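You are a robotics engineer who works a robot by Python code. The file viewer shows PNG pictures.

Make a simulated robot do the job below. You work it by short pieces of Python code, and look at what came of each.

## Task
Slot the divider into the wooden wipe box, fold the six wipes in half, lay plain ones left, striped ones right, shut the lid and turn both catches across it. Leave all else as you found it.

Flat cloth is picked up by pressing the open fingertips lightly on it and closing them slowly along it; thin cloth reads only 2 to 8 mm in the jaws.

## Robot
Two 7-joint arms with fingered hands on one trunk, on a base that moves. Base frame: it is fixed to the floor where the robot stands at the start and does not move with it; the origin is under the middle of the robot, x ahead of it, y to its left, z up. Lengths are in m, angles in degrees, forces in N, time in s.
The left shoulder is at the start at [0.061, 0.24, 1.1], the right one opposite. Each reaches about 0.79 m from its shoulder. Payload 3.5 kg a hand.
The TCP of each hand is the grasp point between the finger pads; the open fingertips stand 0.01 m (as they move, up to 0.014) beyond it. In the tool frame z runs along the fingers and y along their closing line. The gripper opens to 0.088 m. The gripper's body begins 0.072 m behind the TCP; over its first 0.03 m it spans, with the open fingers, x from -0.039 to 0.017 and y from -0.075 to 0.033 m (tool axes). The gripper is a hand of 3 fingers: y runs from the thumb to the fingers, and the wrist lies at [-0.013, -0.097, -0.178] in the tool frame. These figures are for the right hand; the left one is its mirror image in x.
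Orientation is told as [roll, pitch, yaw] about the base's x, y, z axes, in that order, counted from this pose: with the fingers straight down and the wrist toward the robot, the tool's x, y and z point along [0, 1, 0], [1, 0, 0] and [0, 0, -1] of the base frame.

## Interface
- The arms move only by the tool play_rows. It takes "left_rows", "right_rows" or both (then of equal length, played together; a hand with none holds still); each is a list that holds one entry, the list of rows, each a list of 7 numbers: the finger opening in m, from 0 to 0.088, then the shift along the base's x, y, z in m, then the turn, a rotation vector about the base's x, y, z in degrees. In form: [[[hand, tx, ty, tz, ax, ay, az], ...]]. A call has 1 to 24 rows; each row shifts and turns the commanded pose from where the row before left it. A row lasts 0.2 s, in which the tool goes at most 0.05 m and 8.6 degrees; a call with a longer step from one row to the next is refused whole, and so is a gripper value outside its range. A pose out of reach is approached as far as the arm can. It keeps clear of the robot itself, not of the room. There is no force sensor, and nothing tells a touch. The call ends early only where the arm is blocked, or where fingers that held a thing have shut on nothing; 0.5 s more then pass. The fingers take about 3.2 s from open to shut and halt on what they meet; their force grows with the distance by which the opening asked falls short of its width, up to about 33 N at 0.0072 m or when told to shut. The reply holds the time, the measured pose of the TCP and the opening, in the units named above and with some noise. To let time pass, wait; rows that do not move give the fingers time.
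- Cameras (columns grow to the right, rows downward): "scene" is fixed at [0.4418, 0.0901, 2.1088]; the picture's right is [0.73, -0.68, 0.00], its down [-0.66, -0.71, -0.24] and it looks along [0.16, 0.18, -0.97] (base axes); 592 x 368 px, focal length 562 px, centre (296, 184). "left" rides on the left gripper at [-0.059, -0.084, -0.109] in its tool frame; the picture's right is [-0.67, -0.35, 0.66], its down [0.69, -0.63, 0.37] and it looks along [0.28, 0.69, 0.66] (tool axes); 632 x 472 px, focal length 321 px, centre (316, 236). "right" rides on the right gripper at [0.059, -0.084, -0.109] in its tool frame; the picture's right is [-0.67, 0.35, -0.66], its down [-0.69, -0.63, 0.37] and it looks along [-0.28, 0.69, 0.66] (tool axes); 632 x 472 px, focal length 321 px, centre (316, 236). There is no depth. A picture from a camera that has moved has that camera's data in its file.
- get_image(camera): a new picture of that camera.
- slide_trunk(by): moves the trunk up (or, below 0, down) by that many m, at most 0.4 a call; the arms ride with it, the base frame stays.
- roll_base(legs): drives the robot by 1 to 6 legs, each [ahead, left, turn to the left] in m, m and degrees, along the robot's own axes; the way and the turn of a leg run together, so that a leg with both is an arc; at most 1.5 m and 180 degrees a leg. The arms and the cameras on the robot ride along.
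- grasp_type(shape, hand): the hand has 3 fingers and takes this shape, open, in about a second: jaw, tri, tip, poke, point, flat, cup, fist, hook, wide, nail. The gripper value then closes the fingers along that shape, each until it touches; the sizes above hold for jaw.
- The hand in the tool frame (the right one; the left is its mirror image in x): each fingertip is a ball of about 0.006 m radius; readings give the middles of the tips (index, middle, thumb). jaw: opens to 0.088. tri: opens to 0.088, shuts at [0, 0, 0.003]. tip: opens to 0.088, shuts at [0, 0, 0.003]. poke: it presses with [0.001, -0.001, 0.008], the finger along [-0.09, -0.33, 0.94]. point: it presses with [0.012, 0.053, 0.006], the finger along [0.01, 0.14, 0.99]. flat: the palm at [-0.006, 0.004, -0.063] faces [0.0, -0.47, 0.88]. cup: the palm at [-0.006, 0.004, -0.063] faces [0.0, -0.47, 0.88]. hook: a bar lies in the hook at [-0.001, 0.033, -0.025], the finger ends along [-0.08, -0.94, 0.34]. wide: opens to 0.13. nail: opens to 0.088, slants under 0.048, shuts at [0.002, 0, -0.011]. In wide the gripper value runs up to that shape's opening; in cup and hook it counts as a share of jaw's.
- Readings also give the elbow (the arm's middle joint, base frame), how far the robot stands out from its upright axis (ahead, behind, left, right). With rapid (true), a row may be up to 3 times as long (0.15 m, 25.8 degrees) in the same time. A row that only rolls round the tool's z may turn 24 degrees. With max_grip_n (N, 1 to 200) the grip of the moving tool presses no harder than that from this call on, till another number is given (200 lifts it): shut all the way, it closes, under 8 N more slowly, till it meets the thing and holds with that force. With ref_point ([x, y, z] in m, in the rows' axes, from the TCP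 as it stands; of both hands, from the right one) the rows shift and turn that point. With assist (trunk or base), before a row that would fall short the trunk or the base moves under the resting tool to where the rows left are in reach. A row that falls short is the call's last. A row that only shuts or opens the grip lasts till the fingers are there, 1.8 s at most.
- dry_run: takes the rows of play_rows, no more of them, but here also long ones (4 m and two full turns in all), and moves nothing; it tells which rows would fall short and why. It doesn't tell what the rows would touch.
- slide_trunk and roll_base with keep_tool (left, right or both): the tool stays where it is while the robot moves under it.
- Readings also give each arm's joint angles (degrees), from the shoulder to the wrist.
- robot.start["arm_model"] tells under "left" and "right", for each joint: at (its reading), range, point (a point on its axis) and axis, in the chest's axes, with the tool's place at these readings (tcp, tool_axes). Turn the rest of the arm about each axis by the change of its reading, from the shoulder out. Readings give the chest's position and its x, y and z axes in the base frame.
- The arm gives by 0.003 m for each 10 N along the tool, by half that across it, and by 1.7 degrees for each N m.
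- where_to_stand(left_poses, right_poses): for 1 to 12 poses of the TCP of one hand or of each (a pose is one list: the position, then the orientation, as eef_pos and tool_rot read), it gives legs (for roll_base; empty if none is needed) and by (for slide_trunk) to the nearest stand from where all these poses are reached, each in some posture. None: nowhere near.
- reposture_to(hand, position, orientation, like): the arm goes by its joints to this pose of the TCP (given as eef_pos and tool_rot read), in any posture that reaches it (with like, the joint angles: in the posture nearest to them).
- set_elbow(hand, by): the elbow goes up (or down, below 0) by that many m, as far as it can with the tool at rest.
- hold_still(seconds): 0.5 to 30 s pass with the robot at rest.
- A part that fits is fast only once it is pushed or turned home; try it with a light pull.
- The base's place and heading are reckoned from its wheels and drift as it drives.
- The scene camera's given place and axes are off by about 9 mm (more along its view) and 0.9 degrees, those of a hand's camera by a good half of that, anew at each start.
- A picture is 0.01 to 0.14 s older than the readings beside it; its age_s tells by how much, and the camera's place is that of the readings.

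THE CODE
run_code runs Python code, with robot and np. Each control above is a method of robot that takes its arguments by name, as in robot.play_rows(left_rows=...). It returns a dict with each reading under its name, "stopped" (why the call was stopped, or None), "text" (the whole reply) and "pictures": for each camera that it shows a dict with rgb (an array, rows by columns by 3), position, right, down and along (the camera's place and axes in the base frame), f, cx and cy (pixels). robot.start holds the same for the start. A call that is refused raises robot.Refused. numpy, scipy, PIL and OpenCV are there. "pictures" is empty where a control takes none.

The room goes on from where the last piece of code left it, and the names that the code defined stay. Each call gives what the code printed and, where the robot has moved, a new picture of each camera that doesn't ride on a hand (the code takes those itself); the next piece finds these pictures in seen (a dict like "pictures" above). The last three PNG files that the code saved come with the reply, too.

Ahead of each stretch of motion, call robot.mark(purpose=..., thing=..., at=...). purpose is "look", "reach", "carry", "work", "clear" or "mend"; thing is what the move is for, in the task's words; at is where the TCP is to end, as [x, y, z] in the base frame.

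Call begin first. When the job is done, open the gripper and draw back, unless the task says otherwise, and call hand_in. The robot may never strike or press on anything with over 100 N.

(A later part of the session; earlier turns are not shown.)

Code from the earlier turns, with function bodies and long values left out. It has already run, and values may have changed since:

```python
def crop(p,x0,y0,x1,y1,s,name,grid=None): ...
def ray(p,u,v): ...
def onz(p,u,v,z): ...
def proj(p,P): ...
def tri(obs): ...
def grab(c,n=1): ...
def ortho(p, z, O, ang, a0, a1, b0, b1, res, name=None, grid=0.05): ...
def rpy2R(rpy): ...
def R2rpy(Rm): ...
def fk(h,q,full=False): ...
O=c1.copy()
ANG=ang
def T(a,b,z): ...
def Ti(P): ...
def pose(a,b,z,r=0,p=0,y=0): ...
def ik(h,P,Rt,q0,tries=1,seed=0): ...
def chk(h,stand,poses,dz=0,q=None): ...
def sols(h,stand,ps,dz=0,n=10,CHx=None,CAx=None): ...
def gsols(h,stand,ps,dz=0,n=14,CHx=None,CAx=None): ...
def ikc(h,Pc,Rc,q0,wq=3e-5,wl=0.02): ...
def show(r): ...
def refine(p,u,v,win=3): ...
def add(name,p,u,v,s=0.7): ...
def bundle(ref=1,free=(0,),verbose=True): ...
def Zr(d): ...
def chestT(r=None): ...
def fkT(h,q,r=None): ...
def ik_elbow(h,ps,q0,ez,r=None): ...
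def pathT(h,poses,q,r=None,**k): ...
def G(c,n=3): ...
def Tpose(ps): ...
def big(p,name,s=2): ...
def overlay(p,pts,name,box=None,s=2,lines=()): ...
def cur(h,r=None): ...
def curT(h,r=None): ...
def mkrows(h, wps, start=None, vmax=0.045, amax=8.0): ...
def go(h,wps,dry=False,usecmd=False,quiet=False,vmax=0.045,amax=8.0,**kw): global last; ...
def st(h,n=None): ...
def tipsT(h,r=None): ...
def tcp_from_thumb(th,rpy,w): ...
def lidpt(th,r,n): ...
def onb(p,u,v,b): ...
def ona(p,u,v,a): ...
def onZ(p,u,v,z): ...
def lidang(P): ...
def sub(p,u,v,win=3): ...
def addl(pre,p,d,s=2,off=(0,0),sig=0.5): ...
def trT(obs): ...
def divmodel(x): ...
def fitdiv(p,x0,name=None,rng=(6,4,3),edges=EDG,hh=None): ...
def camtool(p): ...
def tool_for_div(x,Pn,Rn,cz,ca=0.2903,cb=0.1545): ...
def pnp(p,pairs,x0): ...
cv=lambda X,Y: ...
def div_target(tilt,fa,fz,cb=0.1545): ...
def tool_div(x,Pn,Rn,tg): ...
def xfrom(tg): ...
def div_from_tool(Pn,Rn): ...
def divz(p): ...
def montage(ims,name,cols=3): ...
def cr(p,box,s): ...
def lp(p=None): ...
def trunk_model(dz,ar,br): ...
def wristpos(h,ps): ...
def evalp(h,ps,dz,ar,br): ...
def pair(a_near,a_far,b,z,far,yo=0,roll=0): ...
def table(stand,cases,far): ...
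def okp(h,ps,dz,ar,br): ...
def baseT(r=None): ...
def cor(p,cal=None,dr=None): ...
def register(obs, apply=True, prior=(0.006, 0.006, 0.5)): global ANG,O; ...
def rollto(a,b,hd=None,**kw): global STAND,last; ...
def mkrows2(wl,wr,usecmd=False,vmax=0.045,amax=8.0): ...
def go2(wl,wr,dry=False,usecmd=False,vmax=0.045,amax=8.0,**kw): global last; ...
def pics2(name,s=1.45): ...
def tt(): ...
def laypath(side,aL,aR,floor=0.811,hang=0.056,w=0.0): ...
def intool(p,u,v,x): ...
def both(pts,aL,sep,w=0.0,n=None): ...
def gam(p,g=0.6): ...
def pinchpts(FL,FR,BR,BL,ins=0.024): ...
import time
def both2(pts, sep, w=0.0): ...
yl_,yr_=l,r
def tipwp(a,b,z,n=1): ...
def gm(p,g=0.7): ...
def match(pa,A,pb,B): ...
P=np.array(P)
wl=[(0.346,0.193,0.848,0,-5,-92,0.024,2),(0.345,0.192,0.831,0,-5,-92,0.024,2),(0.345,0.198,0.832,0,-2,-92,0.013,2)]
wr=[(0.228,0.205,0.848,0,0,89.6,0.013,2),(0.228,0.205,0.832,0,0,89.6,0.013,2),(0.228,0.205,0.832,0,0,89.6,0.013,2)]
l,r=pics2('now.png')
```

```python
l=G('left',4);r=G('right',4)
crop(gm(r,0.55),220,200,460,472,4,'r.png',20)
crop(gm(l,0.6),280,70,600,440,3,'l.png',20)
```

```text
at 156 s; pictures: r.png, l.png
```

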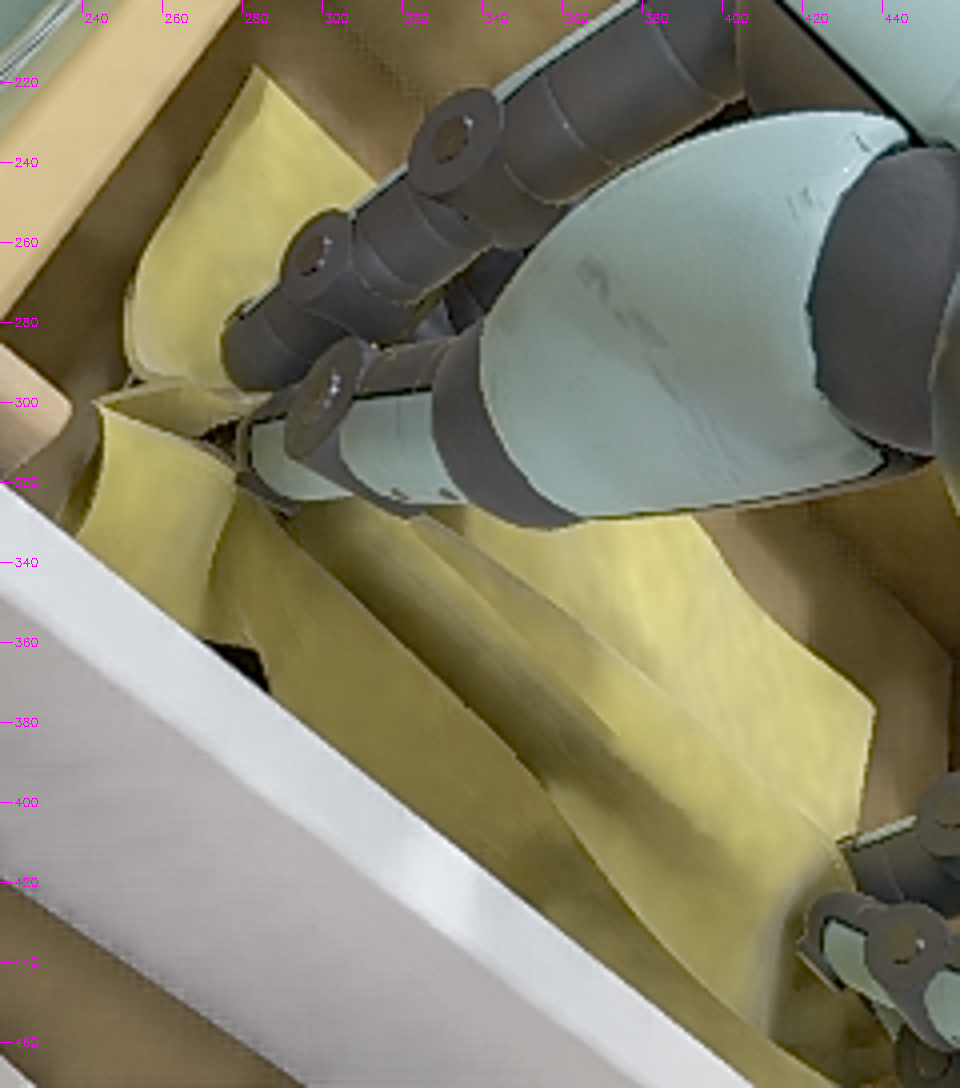

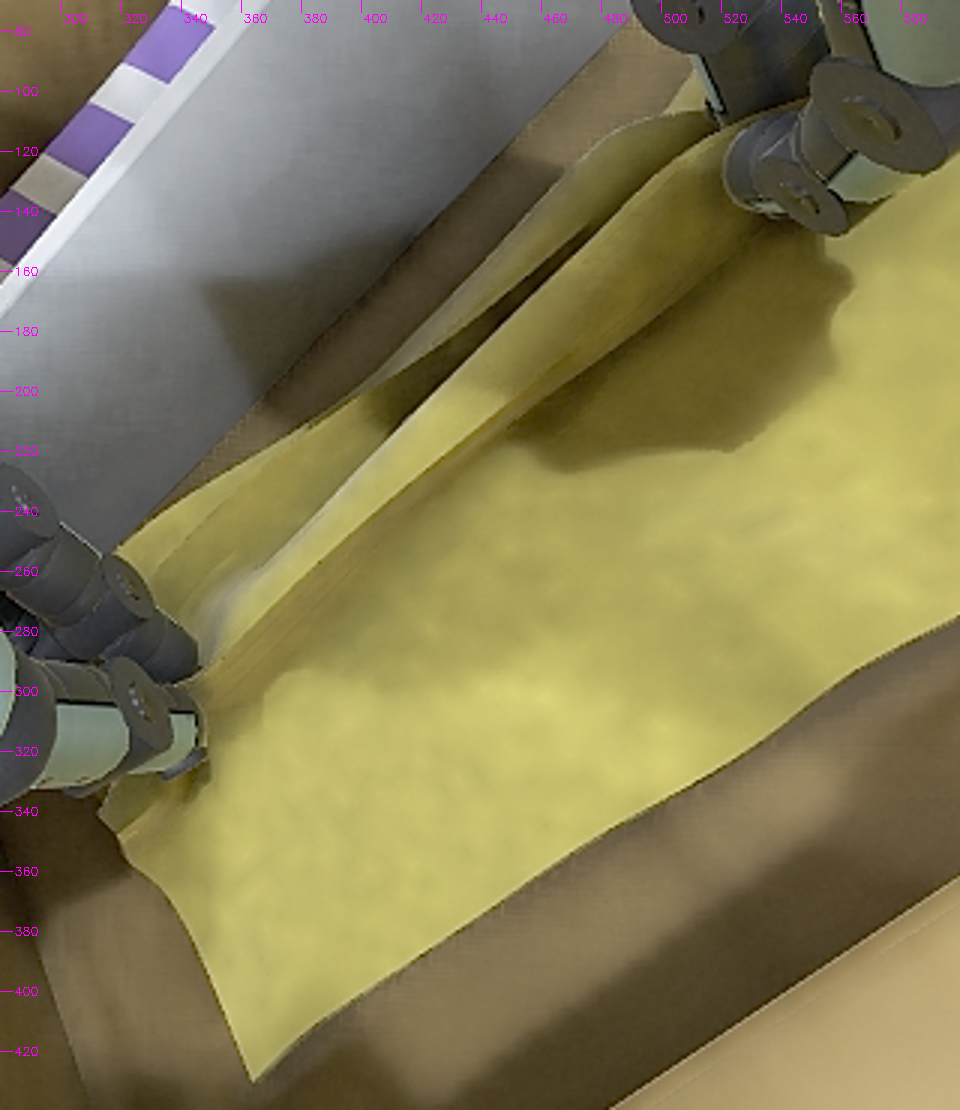

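```python
robot.mark(purpose='carry',thing='yellow plain wipe',at=list(T(0.348,0.19,0.93)))
go2([(0.346,0.201,0.85,0,0,-91,0,2),(0.348,0.201,0.89,0,0,-90.4,0,2),(0.349,0.198,0.925,0,0,-90.4,0,2)],
    [(0.228,0.205,0.85,0,0,89.6,0,2),(0.228,0.203,0.89,0,0,89.6,0,2),(0.228,0.199,0.925,0,0,89.6,0,2)],usecmd=True);tt()
l,r=pics2('now.png')
```

```text
left rows 6 t 157.5 stop None pose [  0.3492   0.1983   0.925   -0.3      0.1    -90.6415] w 0.0 q [83.5, 23.1, -43.0, 57.4, 117.7, -94.5, -19.9] elbow [0.133 0.463 1.052] chest z 1.1101
right rows 6 t 157.5 stop None pose [ 0.2274  0.1988  0.9255  0.     -0.2    89.3585] w 0.0 q [96.2, 52.8, -81.0, 103.3, 123.0, -54.1, -10.7] elbow [ 0.116 -0.157  1.148] chest z 1.1101
  tips left [[0.3433, 0.1961, 0.9211], [0.3575, 0.1981, 0.9206], [0.3493, 0.2056, 0.9204]]
  tips right [[0.2225, 0.1985, 0.9225], [0.2383, 0.2015, 0.9205], [0.2308, 0.1929, 0.9214]]
at 158 s; pictures: scene, now.png
```

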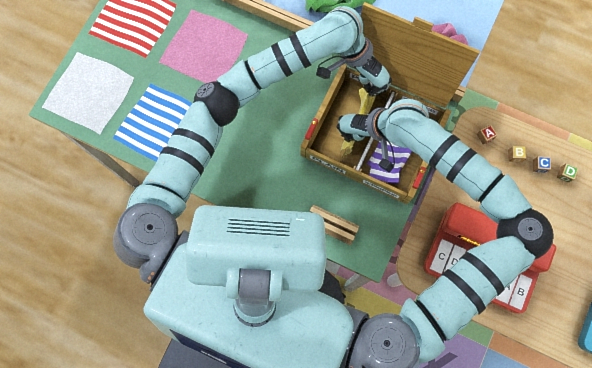

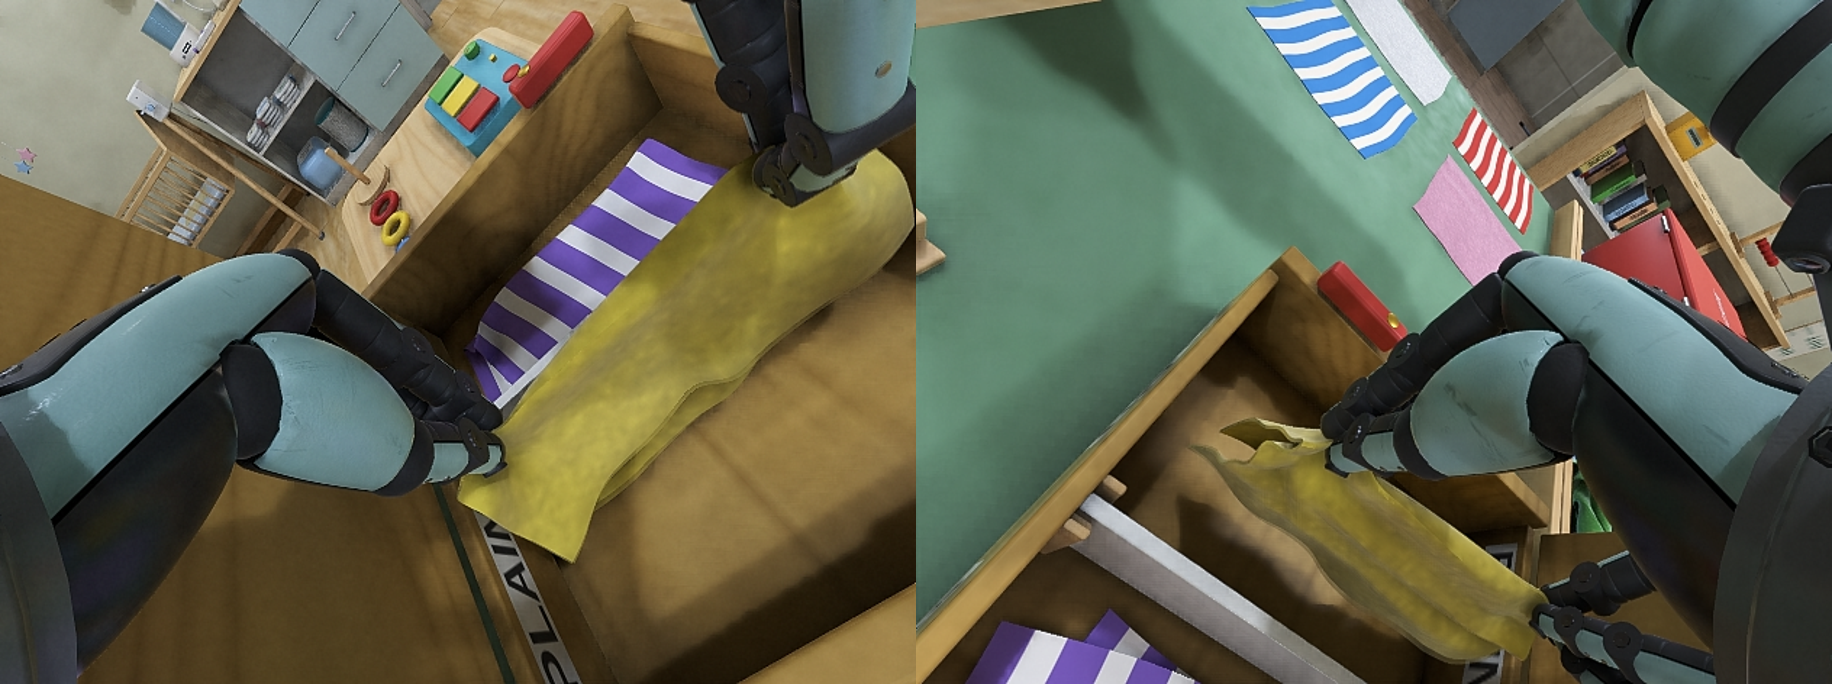

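```python
time.sleep(1.5)
l=G('left',2);r=G('right',2)
crop(gm(r,0.6),170,260,450,472,5,'r.png',20)
crop(gm(l,0.7),300,80,632,400,3.5,'l.png',20)
```

```text
at 159 s; pictures: r.png, l.png
```

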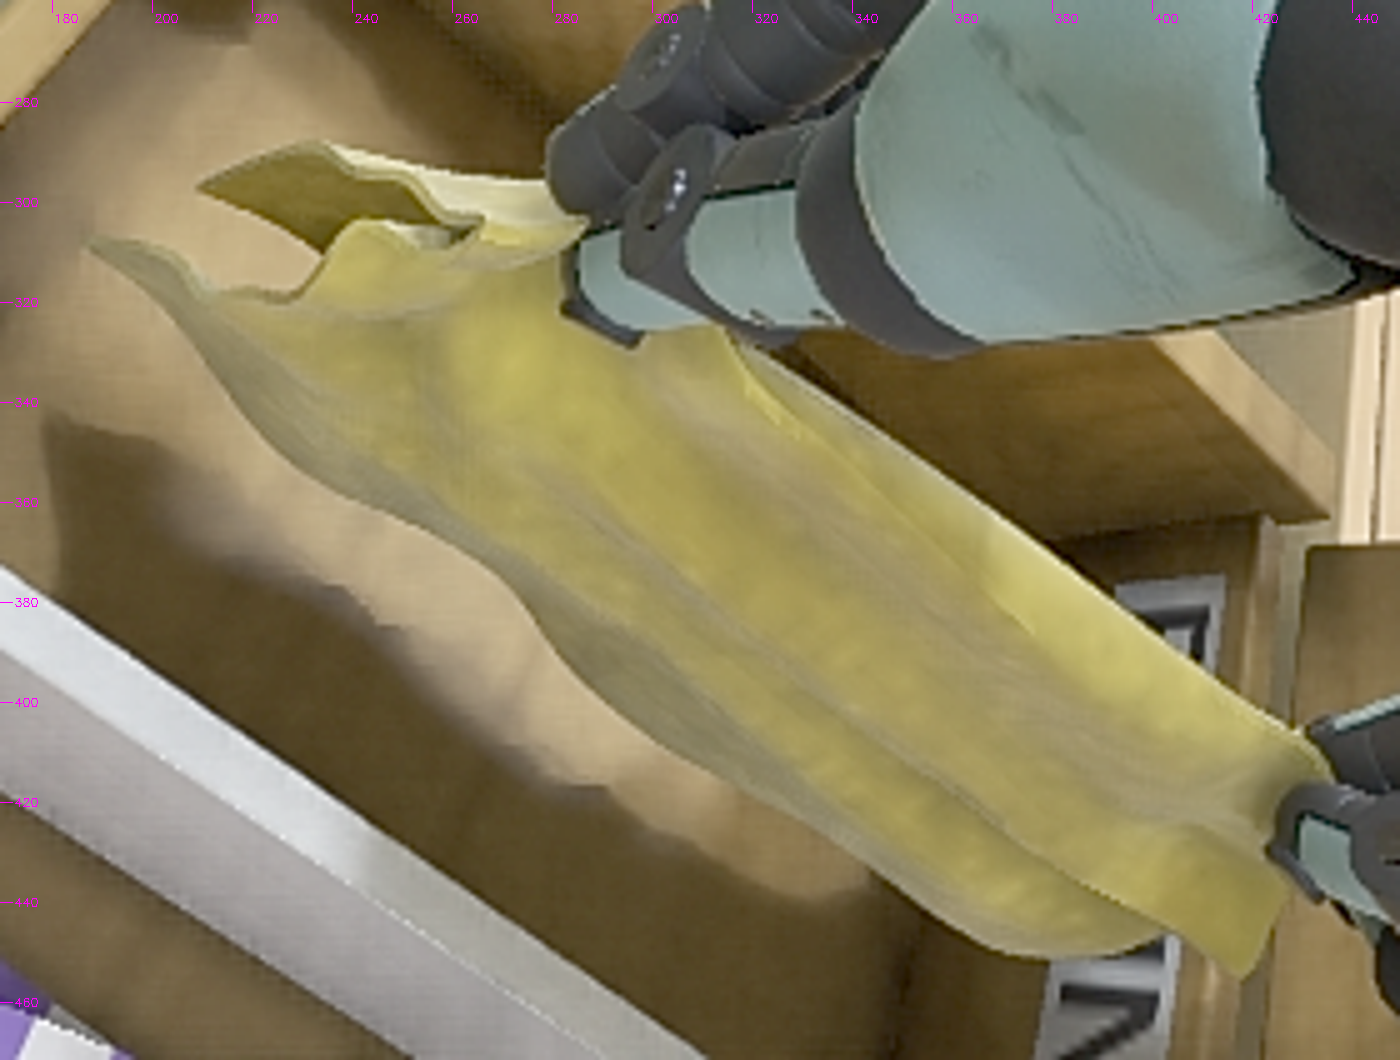

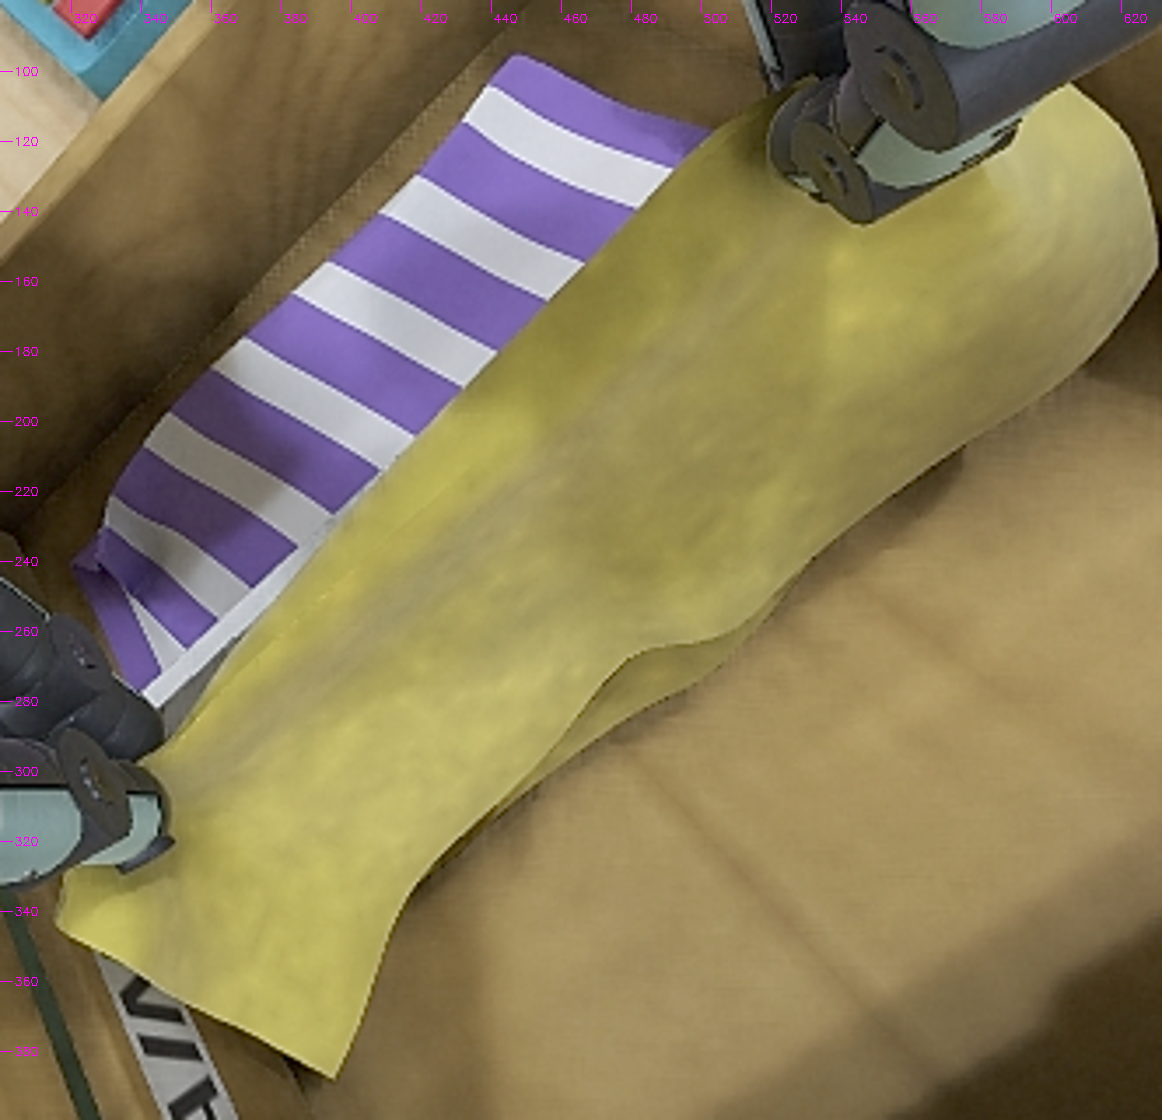

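```python
print('nearL',trT([(r,209,297),(l,631,155)]))
print('R edge');match(r,[(230,353),(250,363),(272,378),(290,397),(310,412),(340,432),(370,450)],l,[(632,150),(610,185),(570,208),(535,236),(515,260),(500,274),(470,289),(440,311),(420,329)])
for nm,p,uv in [('nearR',r,(187,308.5)),('farL',l,(395,387)),('midL',l,(480,266)),('farRbulge',r,(418,455))]:
    print(nm,[np.round(onZ(p,*uv,z),3).tolist() for z in (.85,.86,.87,.88,.9)])
s=G('scene',3);ortho(cor(s),0.87,O,ANG,0.15,0.43,0.0,0.31,0.0004,'s.png')
```

```text
nearL (array([0.2071, 0.2064, 0.8543]), array([0.4, 0.7]))
R edge
(230, 353) [0.2468 0.1973 0.8287] [0.5 0.7]
(250, 363) [0.2633 0.1994 0.8299] [0. 0.]
(272, 378) [0.2854 0.2015 0.8273] [0.2 0.3]
(290, 397) [0.3051 0.1978 0.8286] [0.1 0.2]
(310, 412) [0.3255 0.1974 0.8299] [0.4 0.4]
(340, 432) [0.3465 0.1978 0.838 ] [8.  8.7]
(370, 450) [0.3486 0.1974 0.858 ] [25.7 27.2]
nearR [[0.202, 0.194, 0.85], [0.2, 0.19, 0.86], [0.198, 0.186, 0.87], [0.196, 0.182, 0.88], [0.193, 0.173, 0.9]]
farL [[0.372, 0.224, 0.85], [0.368, 0.227, 0.86], [0.363, 0.23, 0.87], [0.359, 0.233, 0.88], [0.35, 0.24, 0.9]]
midL [[0.29, 0.2, 0.85], [0.29, 0.205, 0.86], [0.291, 0.209, 0.87], [0.291, 0.214, 0.88], [0.291, 0.222, 0.9]]
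farRbulge [[0.432, 0.215, 0.85], [0.418, 0.21, 0.86], [0.404, 0.204, 0.87], [0.39, 0.199, 0.88], [0.362, 0.188, 0.9]]
at 159 s; pictures: s.png
```

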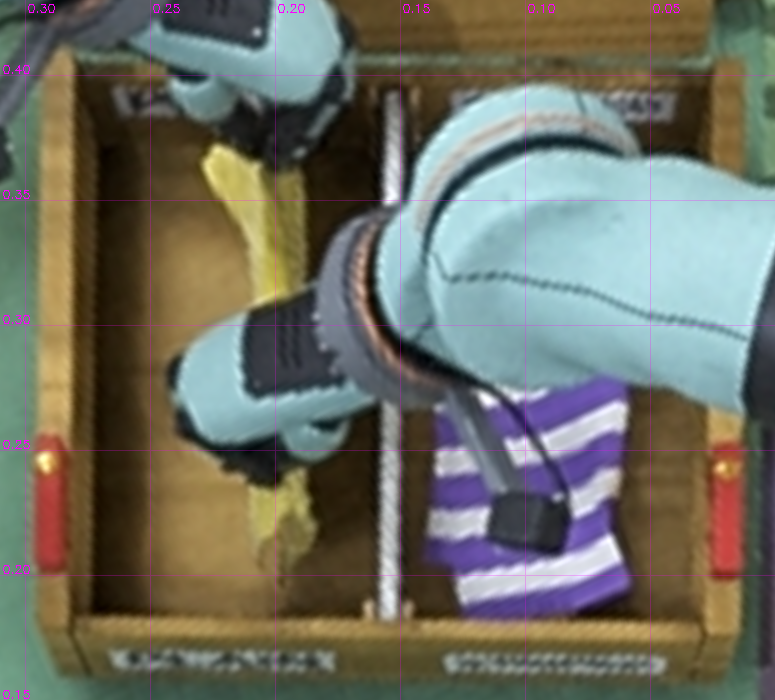

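```python
def LR(aL,bL,zL,aR,bR,zR,lean,n,w=0.0,yl=-90.4,yr=89.6,leanR=None):
    return (aL,bL,zL,0,-lean,yl,w,n),(aR,bR,zR,0,lean if leanR is None else leanR,yr,w,n)
def goLR(ps,**kw):
    return go2([p[0] for p in ps],[p[1] for p in ps],**kw)
robot.mark(purpose='carry',thing='yellow plain wipe',at=list(T(0.349,0.21,0.835)))
goLR([LR(0.349,0.235,0.925,0.228,0.235,0.925,-6,2),LR(0.349,0.256,0.915,0.228,0.256,0.917,-12,2),LR(0.349,0.257,0.898,0.228,0.257,0.902,-14,2),LR(0.349,0.254,0.882,0.228,0.254,0.889,-14,2)],usecmd=True)
l,r=pics2('now.png')
```

```text
left rows 8 t 161.0 stop None pose [  0.3491   0.2547   0.882   -0.1     14.1    -90.5415] w 0.0 q [83.2, 26.8, -51.1, 59.2, 115.3, -99.1, -17.0] elbow [0.131 0.479 1.052] chest z 1.1094
right rows 8 t 161.0 stop None pose [  0.2282   0.2539   0.8892  -0.     -14.      89.5585] w 0.0 q [85.3, 46.3, -76.7, 99.8, 117.3, -40.0, -20.8] elbow [ 0.122 -0.143  1.086] chest z 1.1094
at 161 s; pictures: scene, now.png
```

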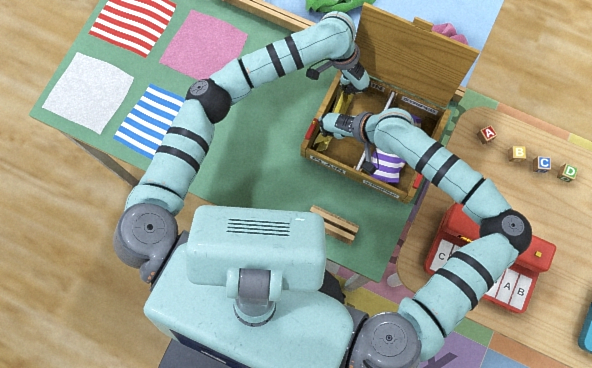

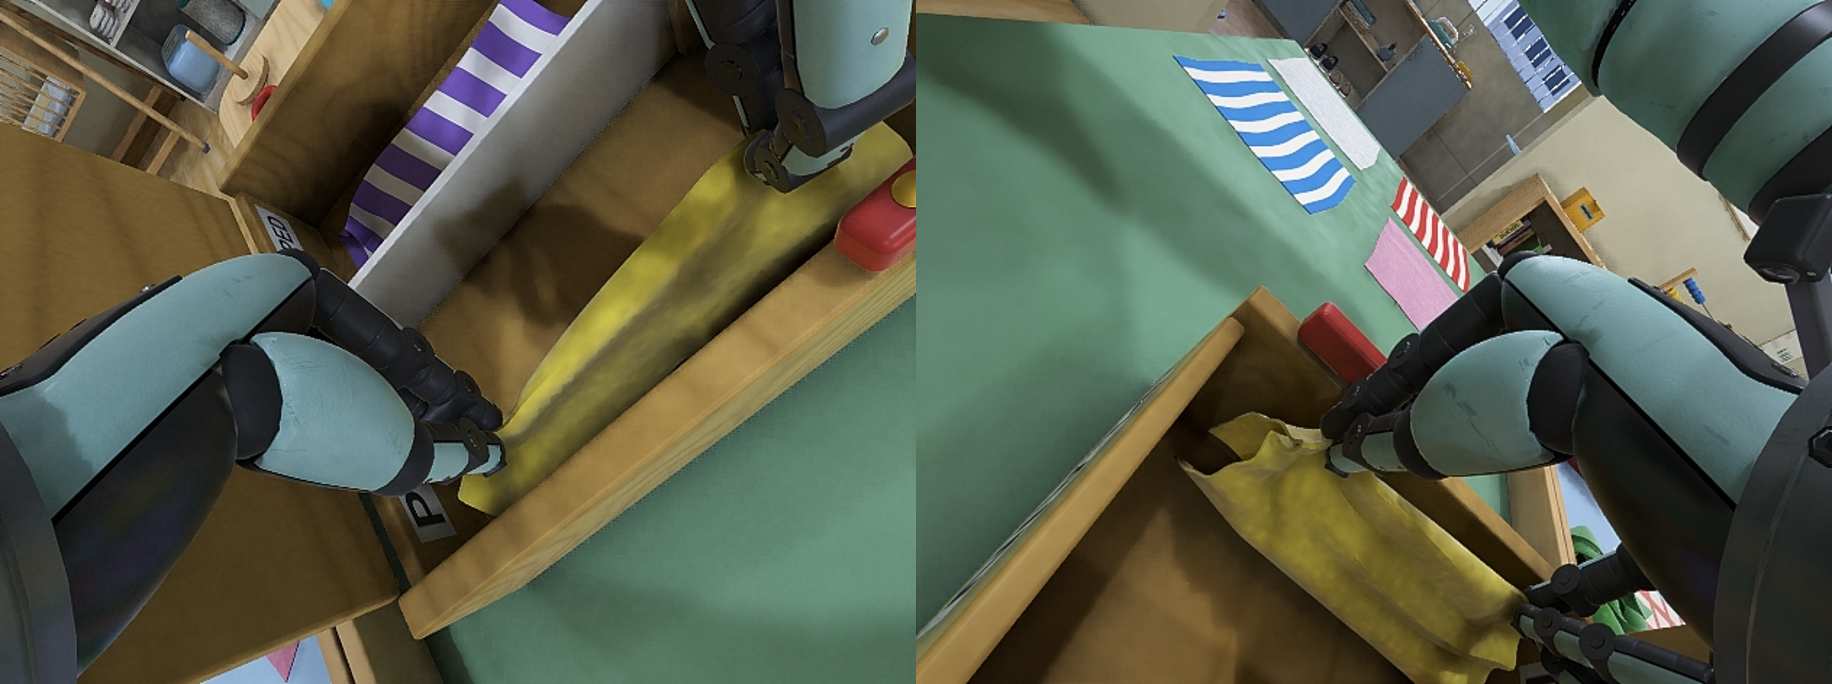

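```python
l=G('left',4);r=G('right',4)
crop(gm(r,0.5),160,240,450,472,5,'r.png',20)
for nm,p,uv in [('nearL',r,(201,297)),('nearR',r,(180,315))]:
    print(nm,[np.round(onZ(p,*uv,z),3).tolist() for z in (.812,.82,.83)])
s=G('scene',4);ortho(cor(gm(s)),0.82,O,ANG,0.15,0.43,0.10,0.33,0.0003,'s.png')
```

```text
nearL [[0.206, 0.282, 0.812], [0.204, 0.276, 0.82], [0.202, 0.268, 0.83]]
nearR [[0.202, 0.263, 0.812], [0.2, 0.258, 0.82], [0.198, 0.25, 0.83]]
at 161 s; pictures: r.png, s.png
```

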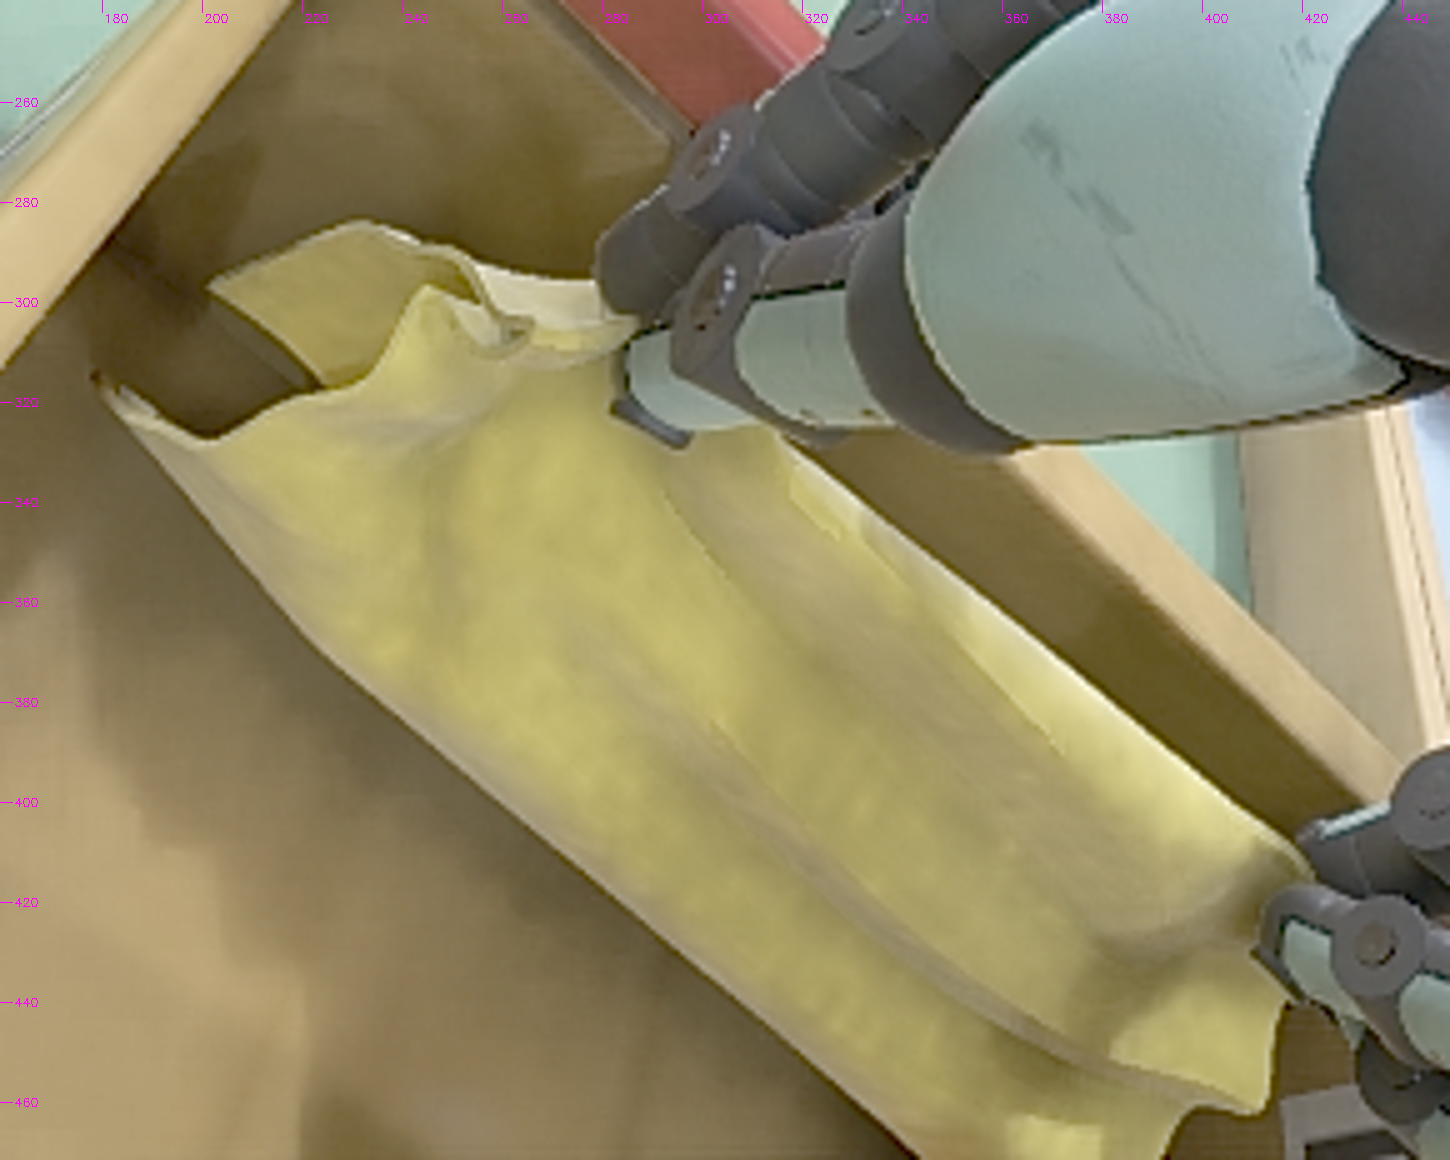

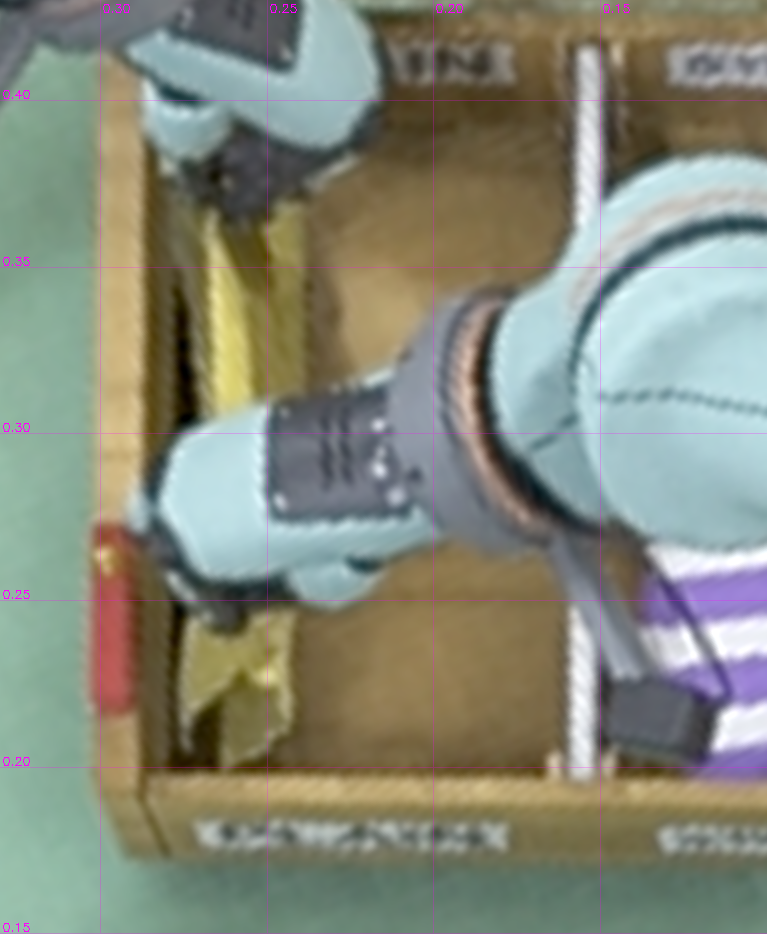

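```python
goLR([LR(0.349,0.249,0.868,0.228,0.249,0.877,-14,2),LR(0.349,0.238,0.855,0.228,0.237,0.862,-13,2),LR(0.349,0.226,0.845,0.228,0.222,0.849,-12,2)],usecmd=True)
l=G('left',4);r=G('right',4)
montage([cr(gm(l,0.6),(0,0,632,472),1.45),cr(gm(r,0.55),(0,0,632,472),1.45)],'now.png',2)
s=G('scene',4);ortho(cor(gm(s)),0.82,O,ANG,0.15,0.43,0.10,0.33,0.0003,'s.png')
```

```text
left rows 6 t 162.8 stop None pose [  0.3497   0.2259   0.8449  -0.1     12.1    -90.4415] w 0.0 q [81.3, 21.3, -51.0, 53.7, 110.6, -93.2, -21.9] elbow [0.129 0.456 1.033] chest z 1.1094
right rows 6 t 162.8 stop None pose [  0.2281   0.2221   0.8485  -0.3    -12.      89.5585] w 0.0 q [79.9, 48.5, -77.0, 99.9, 115.9, -40.2, -25.4] elbow [ 0.111 -0.161  1.065] chest z 1.1094
at 163 s; pictures: scene, now.png, s.png
```

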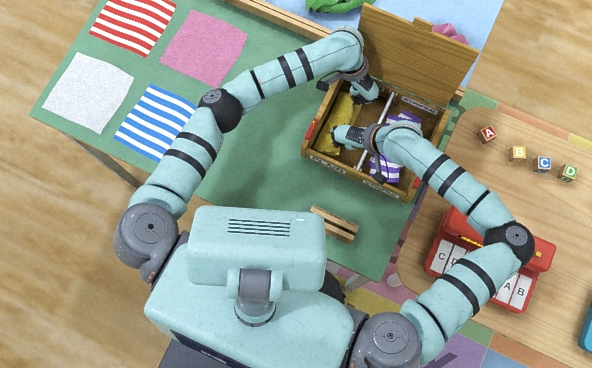

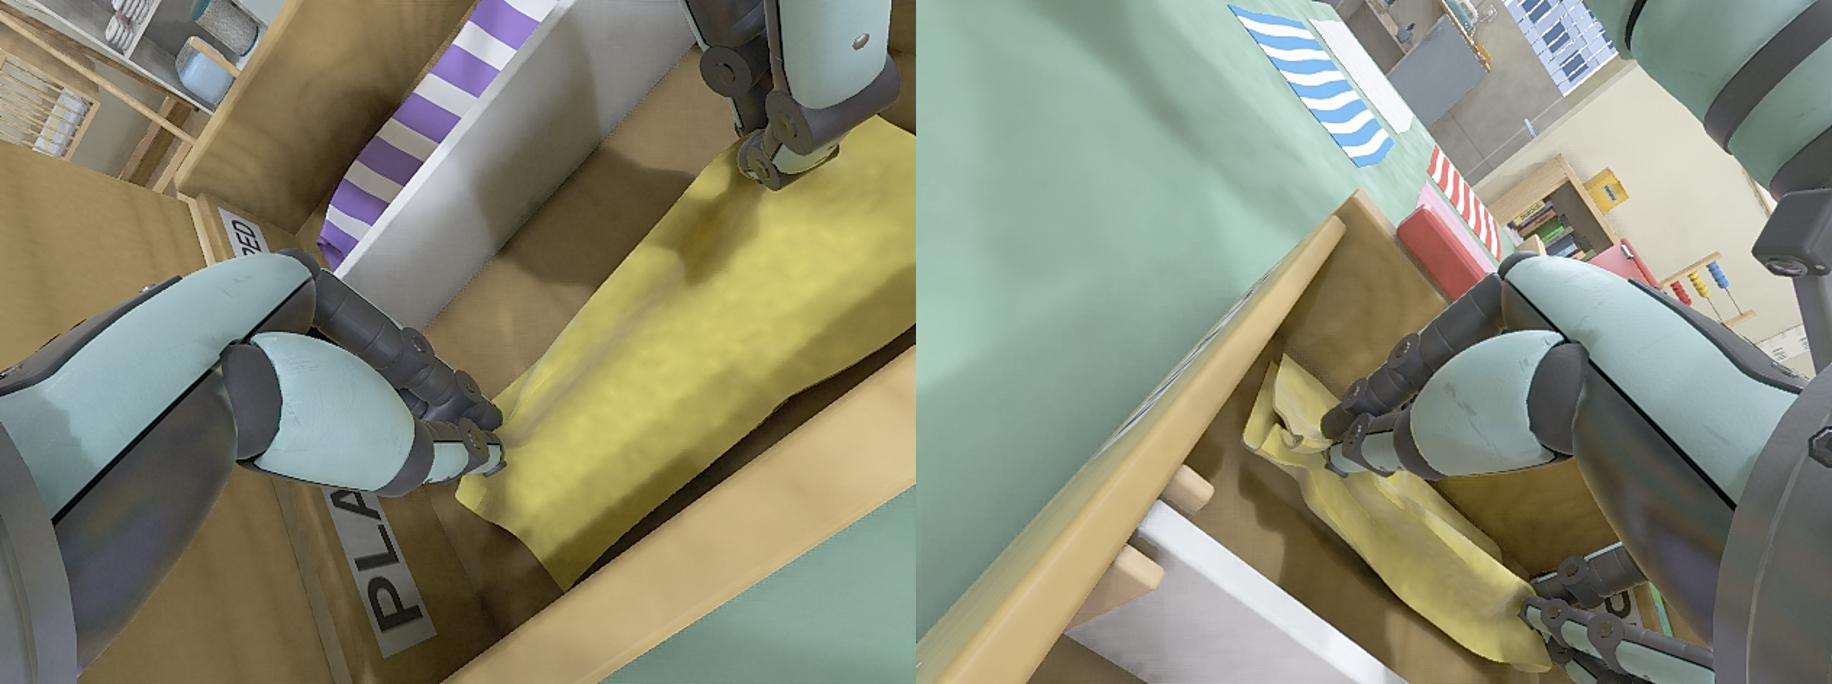

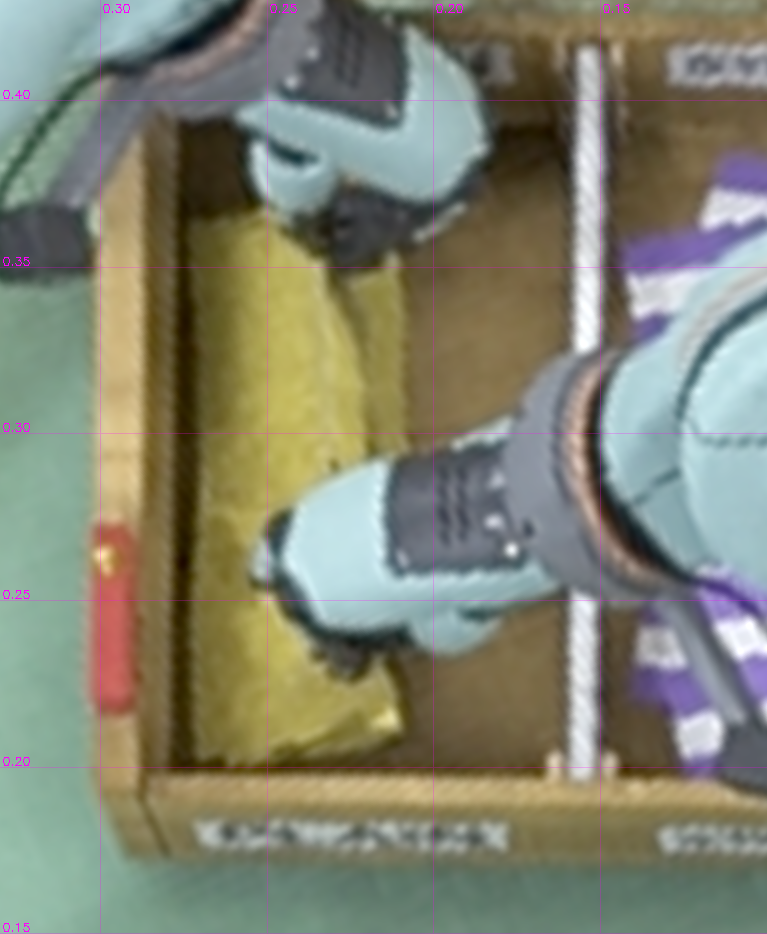

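```python
goLR([LR(0.349,0.210,0.836,0.228,0.204,0.837,-10,2)],usecmd=True)
robot.mark(purpose='clear',thing='yellow plain wipe',at=list(T(0.349,0.20,0.90)))
goLR([LR(0.349,0.209,0.836,0.228,0.204,0.837,-10,3,0.016),LR(0.349,0.207,0.862,0.228,0.203,0.862,-7,2,0.016),LR(0.349,0.19,0.905,0.228,0.19,0.905,0,2,0.016)],usecmd=True)
l=G('left',4);r=G('right',4)
montage([cr(gm(l,0.6),(0,0,632,472),1.45),cr(gm(r,0.55),(0,0,632,472),1.45)],'now.png',2)
s=G('scene',4)
montage([ortho(cor(gm(p)),0.815,O,ANG,0.17,0.42,0.14,0.30,0.0003) for p in (s,l,r)],'s.png',3)
```

```text
left rows 2 t 163.8 stop None pose [  0.3494   0.2104   0.8355  -0.4     10.     -90.4415] w 0.0 q [80.8, 18.9, -50.3, 51.1, 109.8, -90.8, -24.1] elbow [0.127 0.444 1.027] chest z 1.109
right rows 2 t 163.8 stop None pose [  0.2279   0.2039   0.837    0.     -10.3     89.5585] w 0.0 q [79.9, 50.4, -78.8, 100.3, 117.4, -40.4, -27.5] elbow [ 0.106 -0.17   1.067] chest z 1.109
left rows 7 t 166.3 stop None pose [  0.3495   0.1909   0.9055  -0.3      0.     -90.4415] w 0.0157 q [82.7, 21.8, -44.4, 56.1, 116.3, -91.7, -22.0] elbow [0.131 0.457 1.043] chest z 1.109
right rows 7 t 166.3 stop None pose [ 0.2278  0.19    0.9052 -0.2     0.     89.4585] w 0.0167 q [94.0, 53.3, -81.7, 103.7, 121.2, -52.7, -12.5] elbow [ 0.115 -0.163  1.136] chest z 1.109
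at 166 s; pictures: scene, now.png, s.png
```

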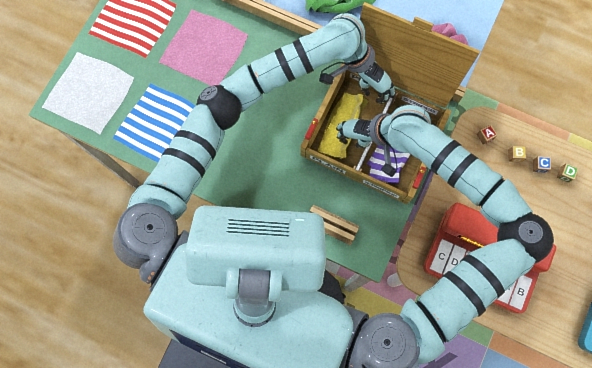

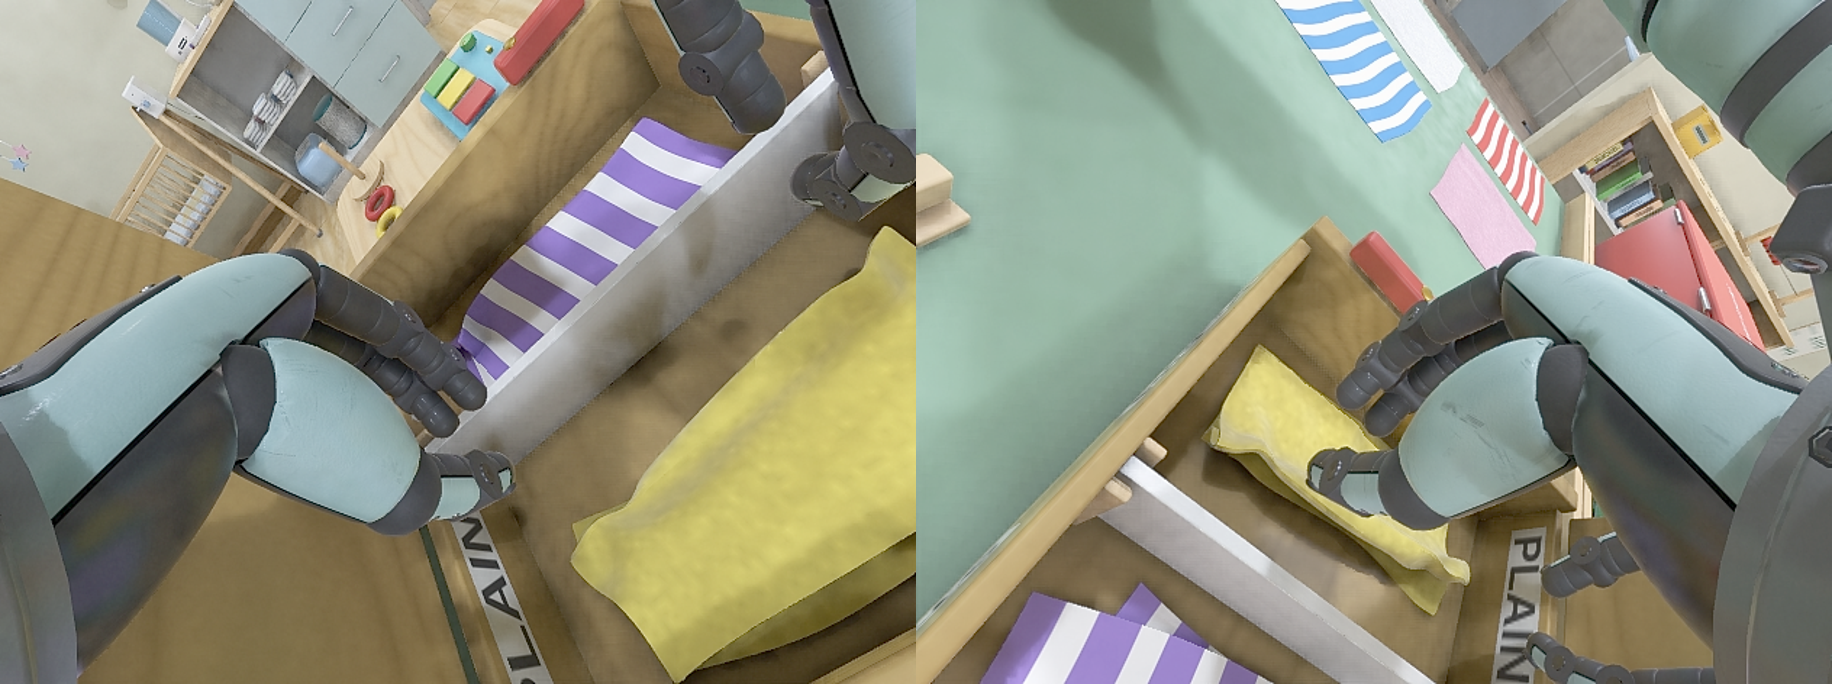

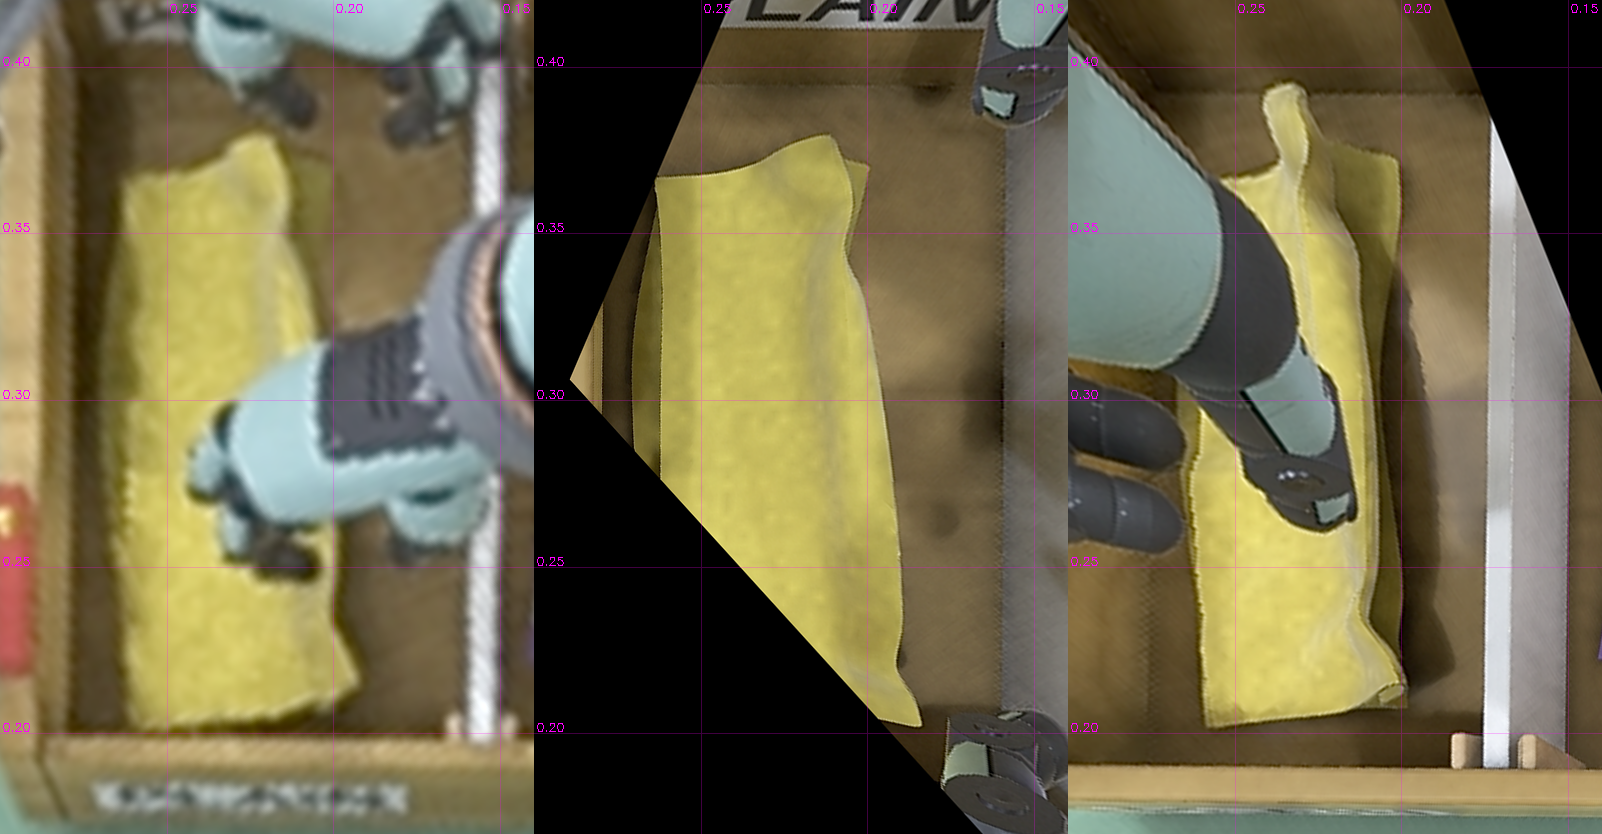

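```python
wl=[(0.350,0.14,0.905,8,0,-90.4,0.016,2),(0.355,0.085,0.878,15,0,-90.4,0.016,3)]
wr=[(0.228,0.13,0.905,0,8,89.6,0.016,2),(0.229,0.070,0.878,0,18,89.6,0.016,3)]
wl3=[(0.362,0.078,0.826,18,0,-90.4,0.016,3)];wr3=[(0.229,0.062,0.826,0,20,89.6,0.016,3)]
if go2(wl+wl3,wr+wr3,dry=True):
    robot.mark(purpose='mend',thing='purple striped wipe',at=list(T(0.36,0.078,0.826)))
    go2(wl,wr)
    l=G('left',4);r=G('right',4)
    montage([cr(gm(l,0.7),(0,0,632,472),1.45),cr(gm(r,0.6),(0,0,632,472),1.45)],'now.png',2)
```

```text
8 ['every row is in reach']
left rows 5 t 167.9 stop None pose [  0.3551   0.0844   0.8775  15.       0.     -90.5415] w 0.0157 q [83.6, 9.4, -48.9, 53.6, 92.9, -71.3, -26.5] elbow [0.123 0.392 1.031] chest z 1.11
right rows 5 t 167.9 stop None pose [ 0.2291  0.0694  0.8776  0.1    17.8    89.7585] w 0.0165 q [96.0, 62.8, -89.1, 106.3, 122.4, -66.5, -12.4] elbow [ 0.089 -0.201  1.158] chest z 1.11
at 168 s; pictures: scene, now.png
```

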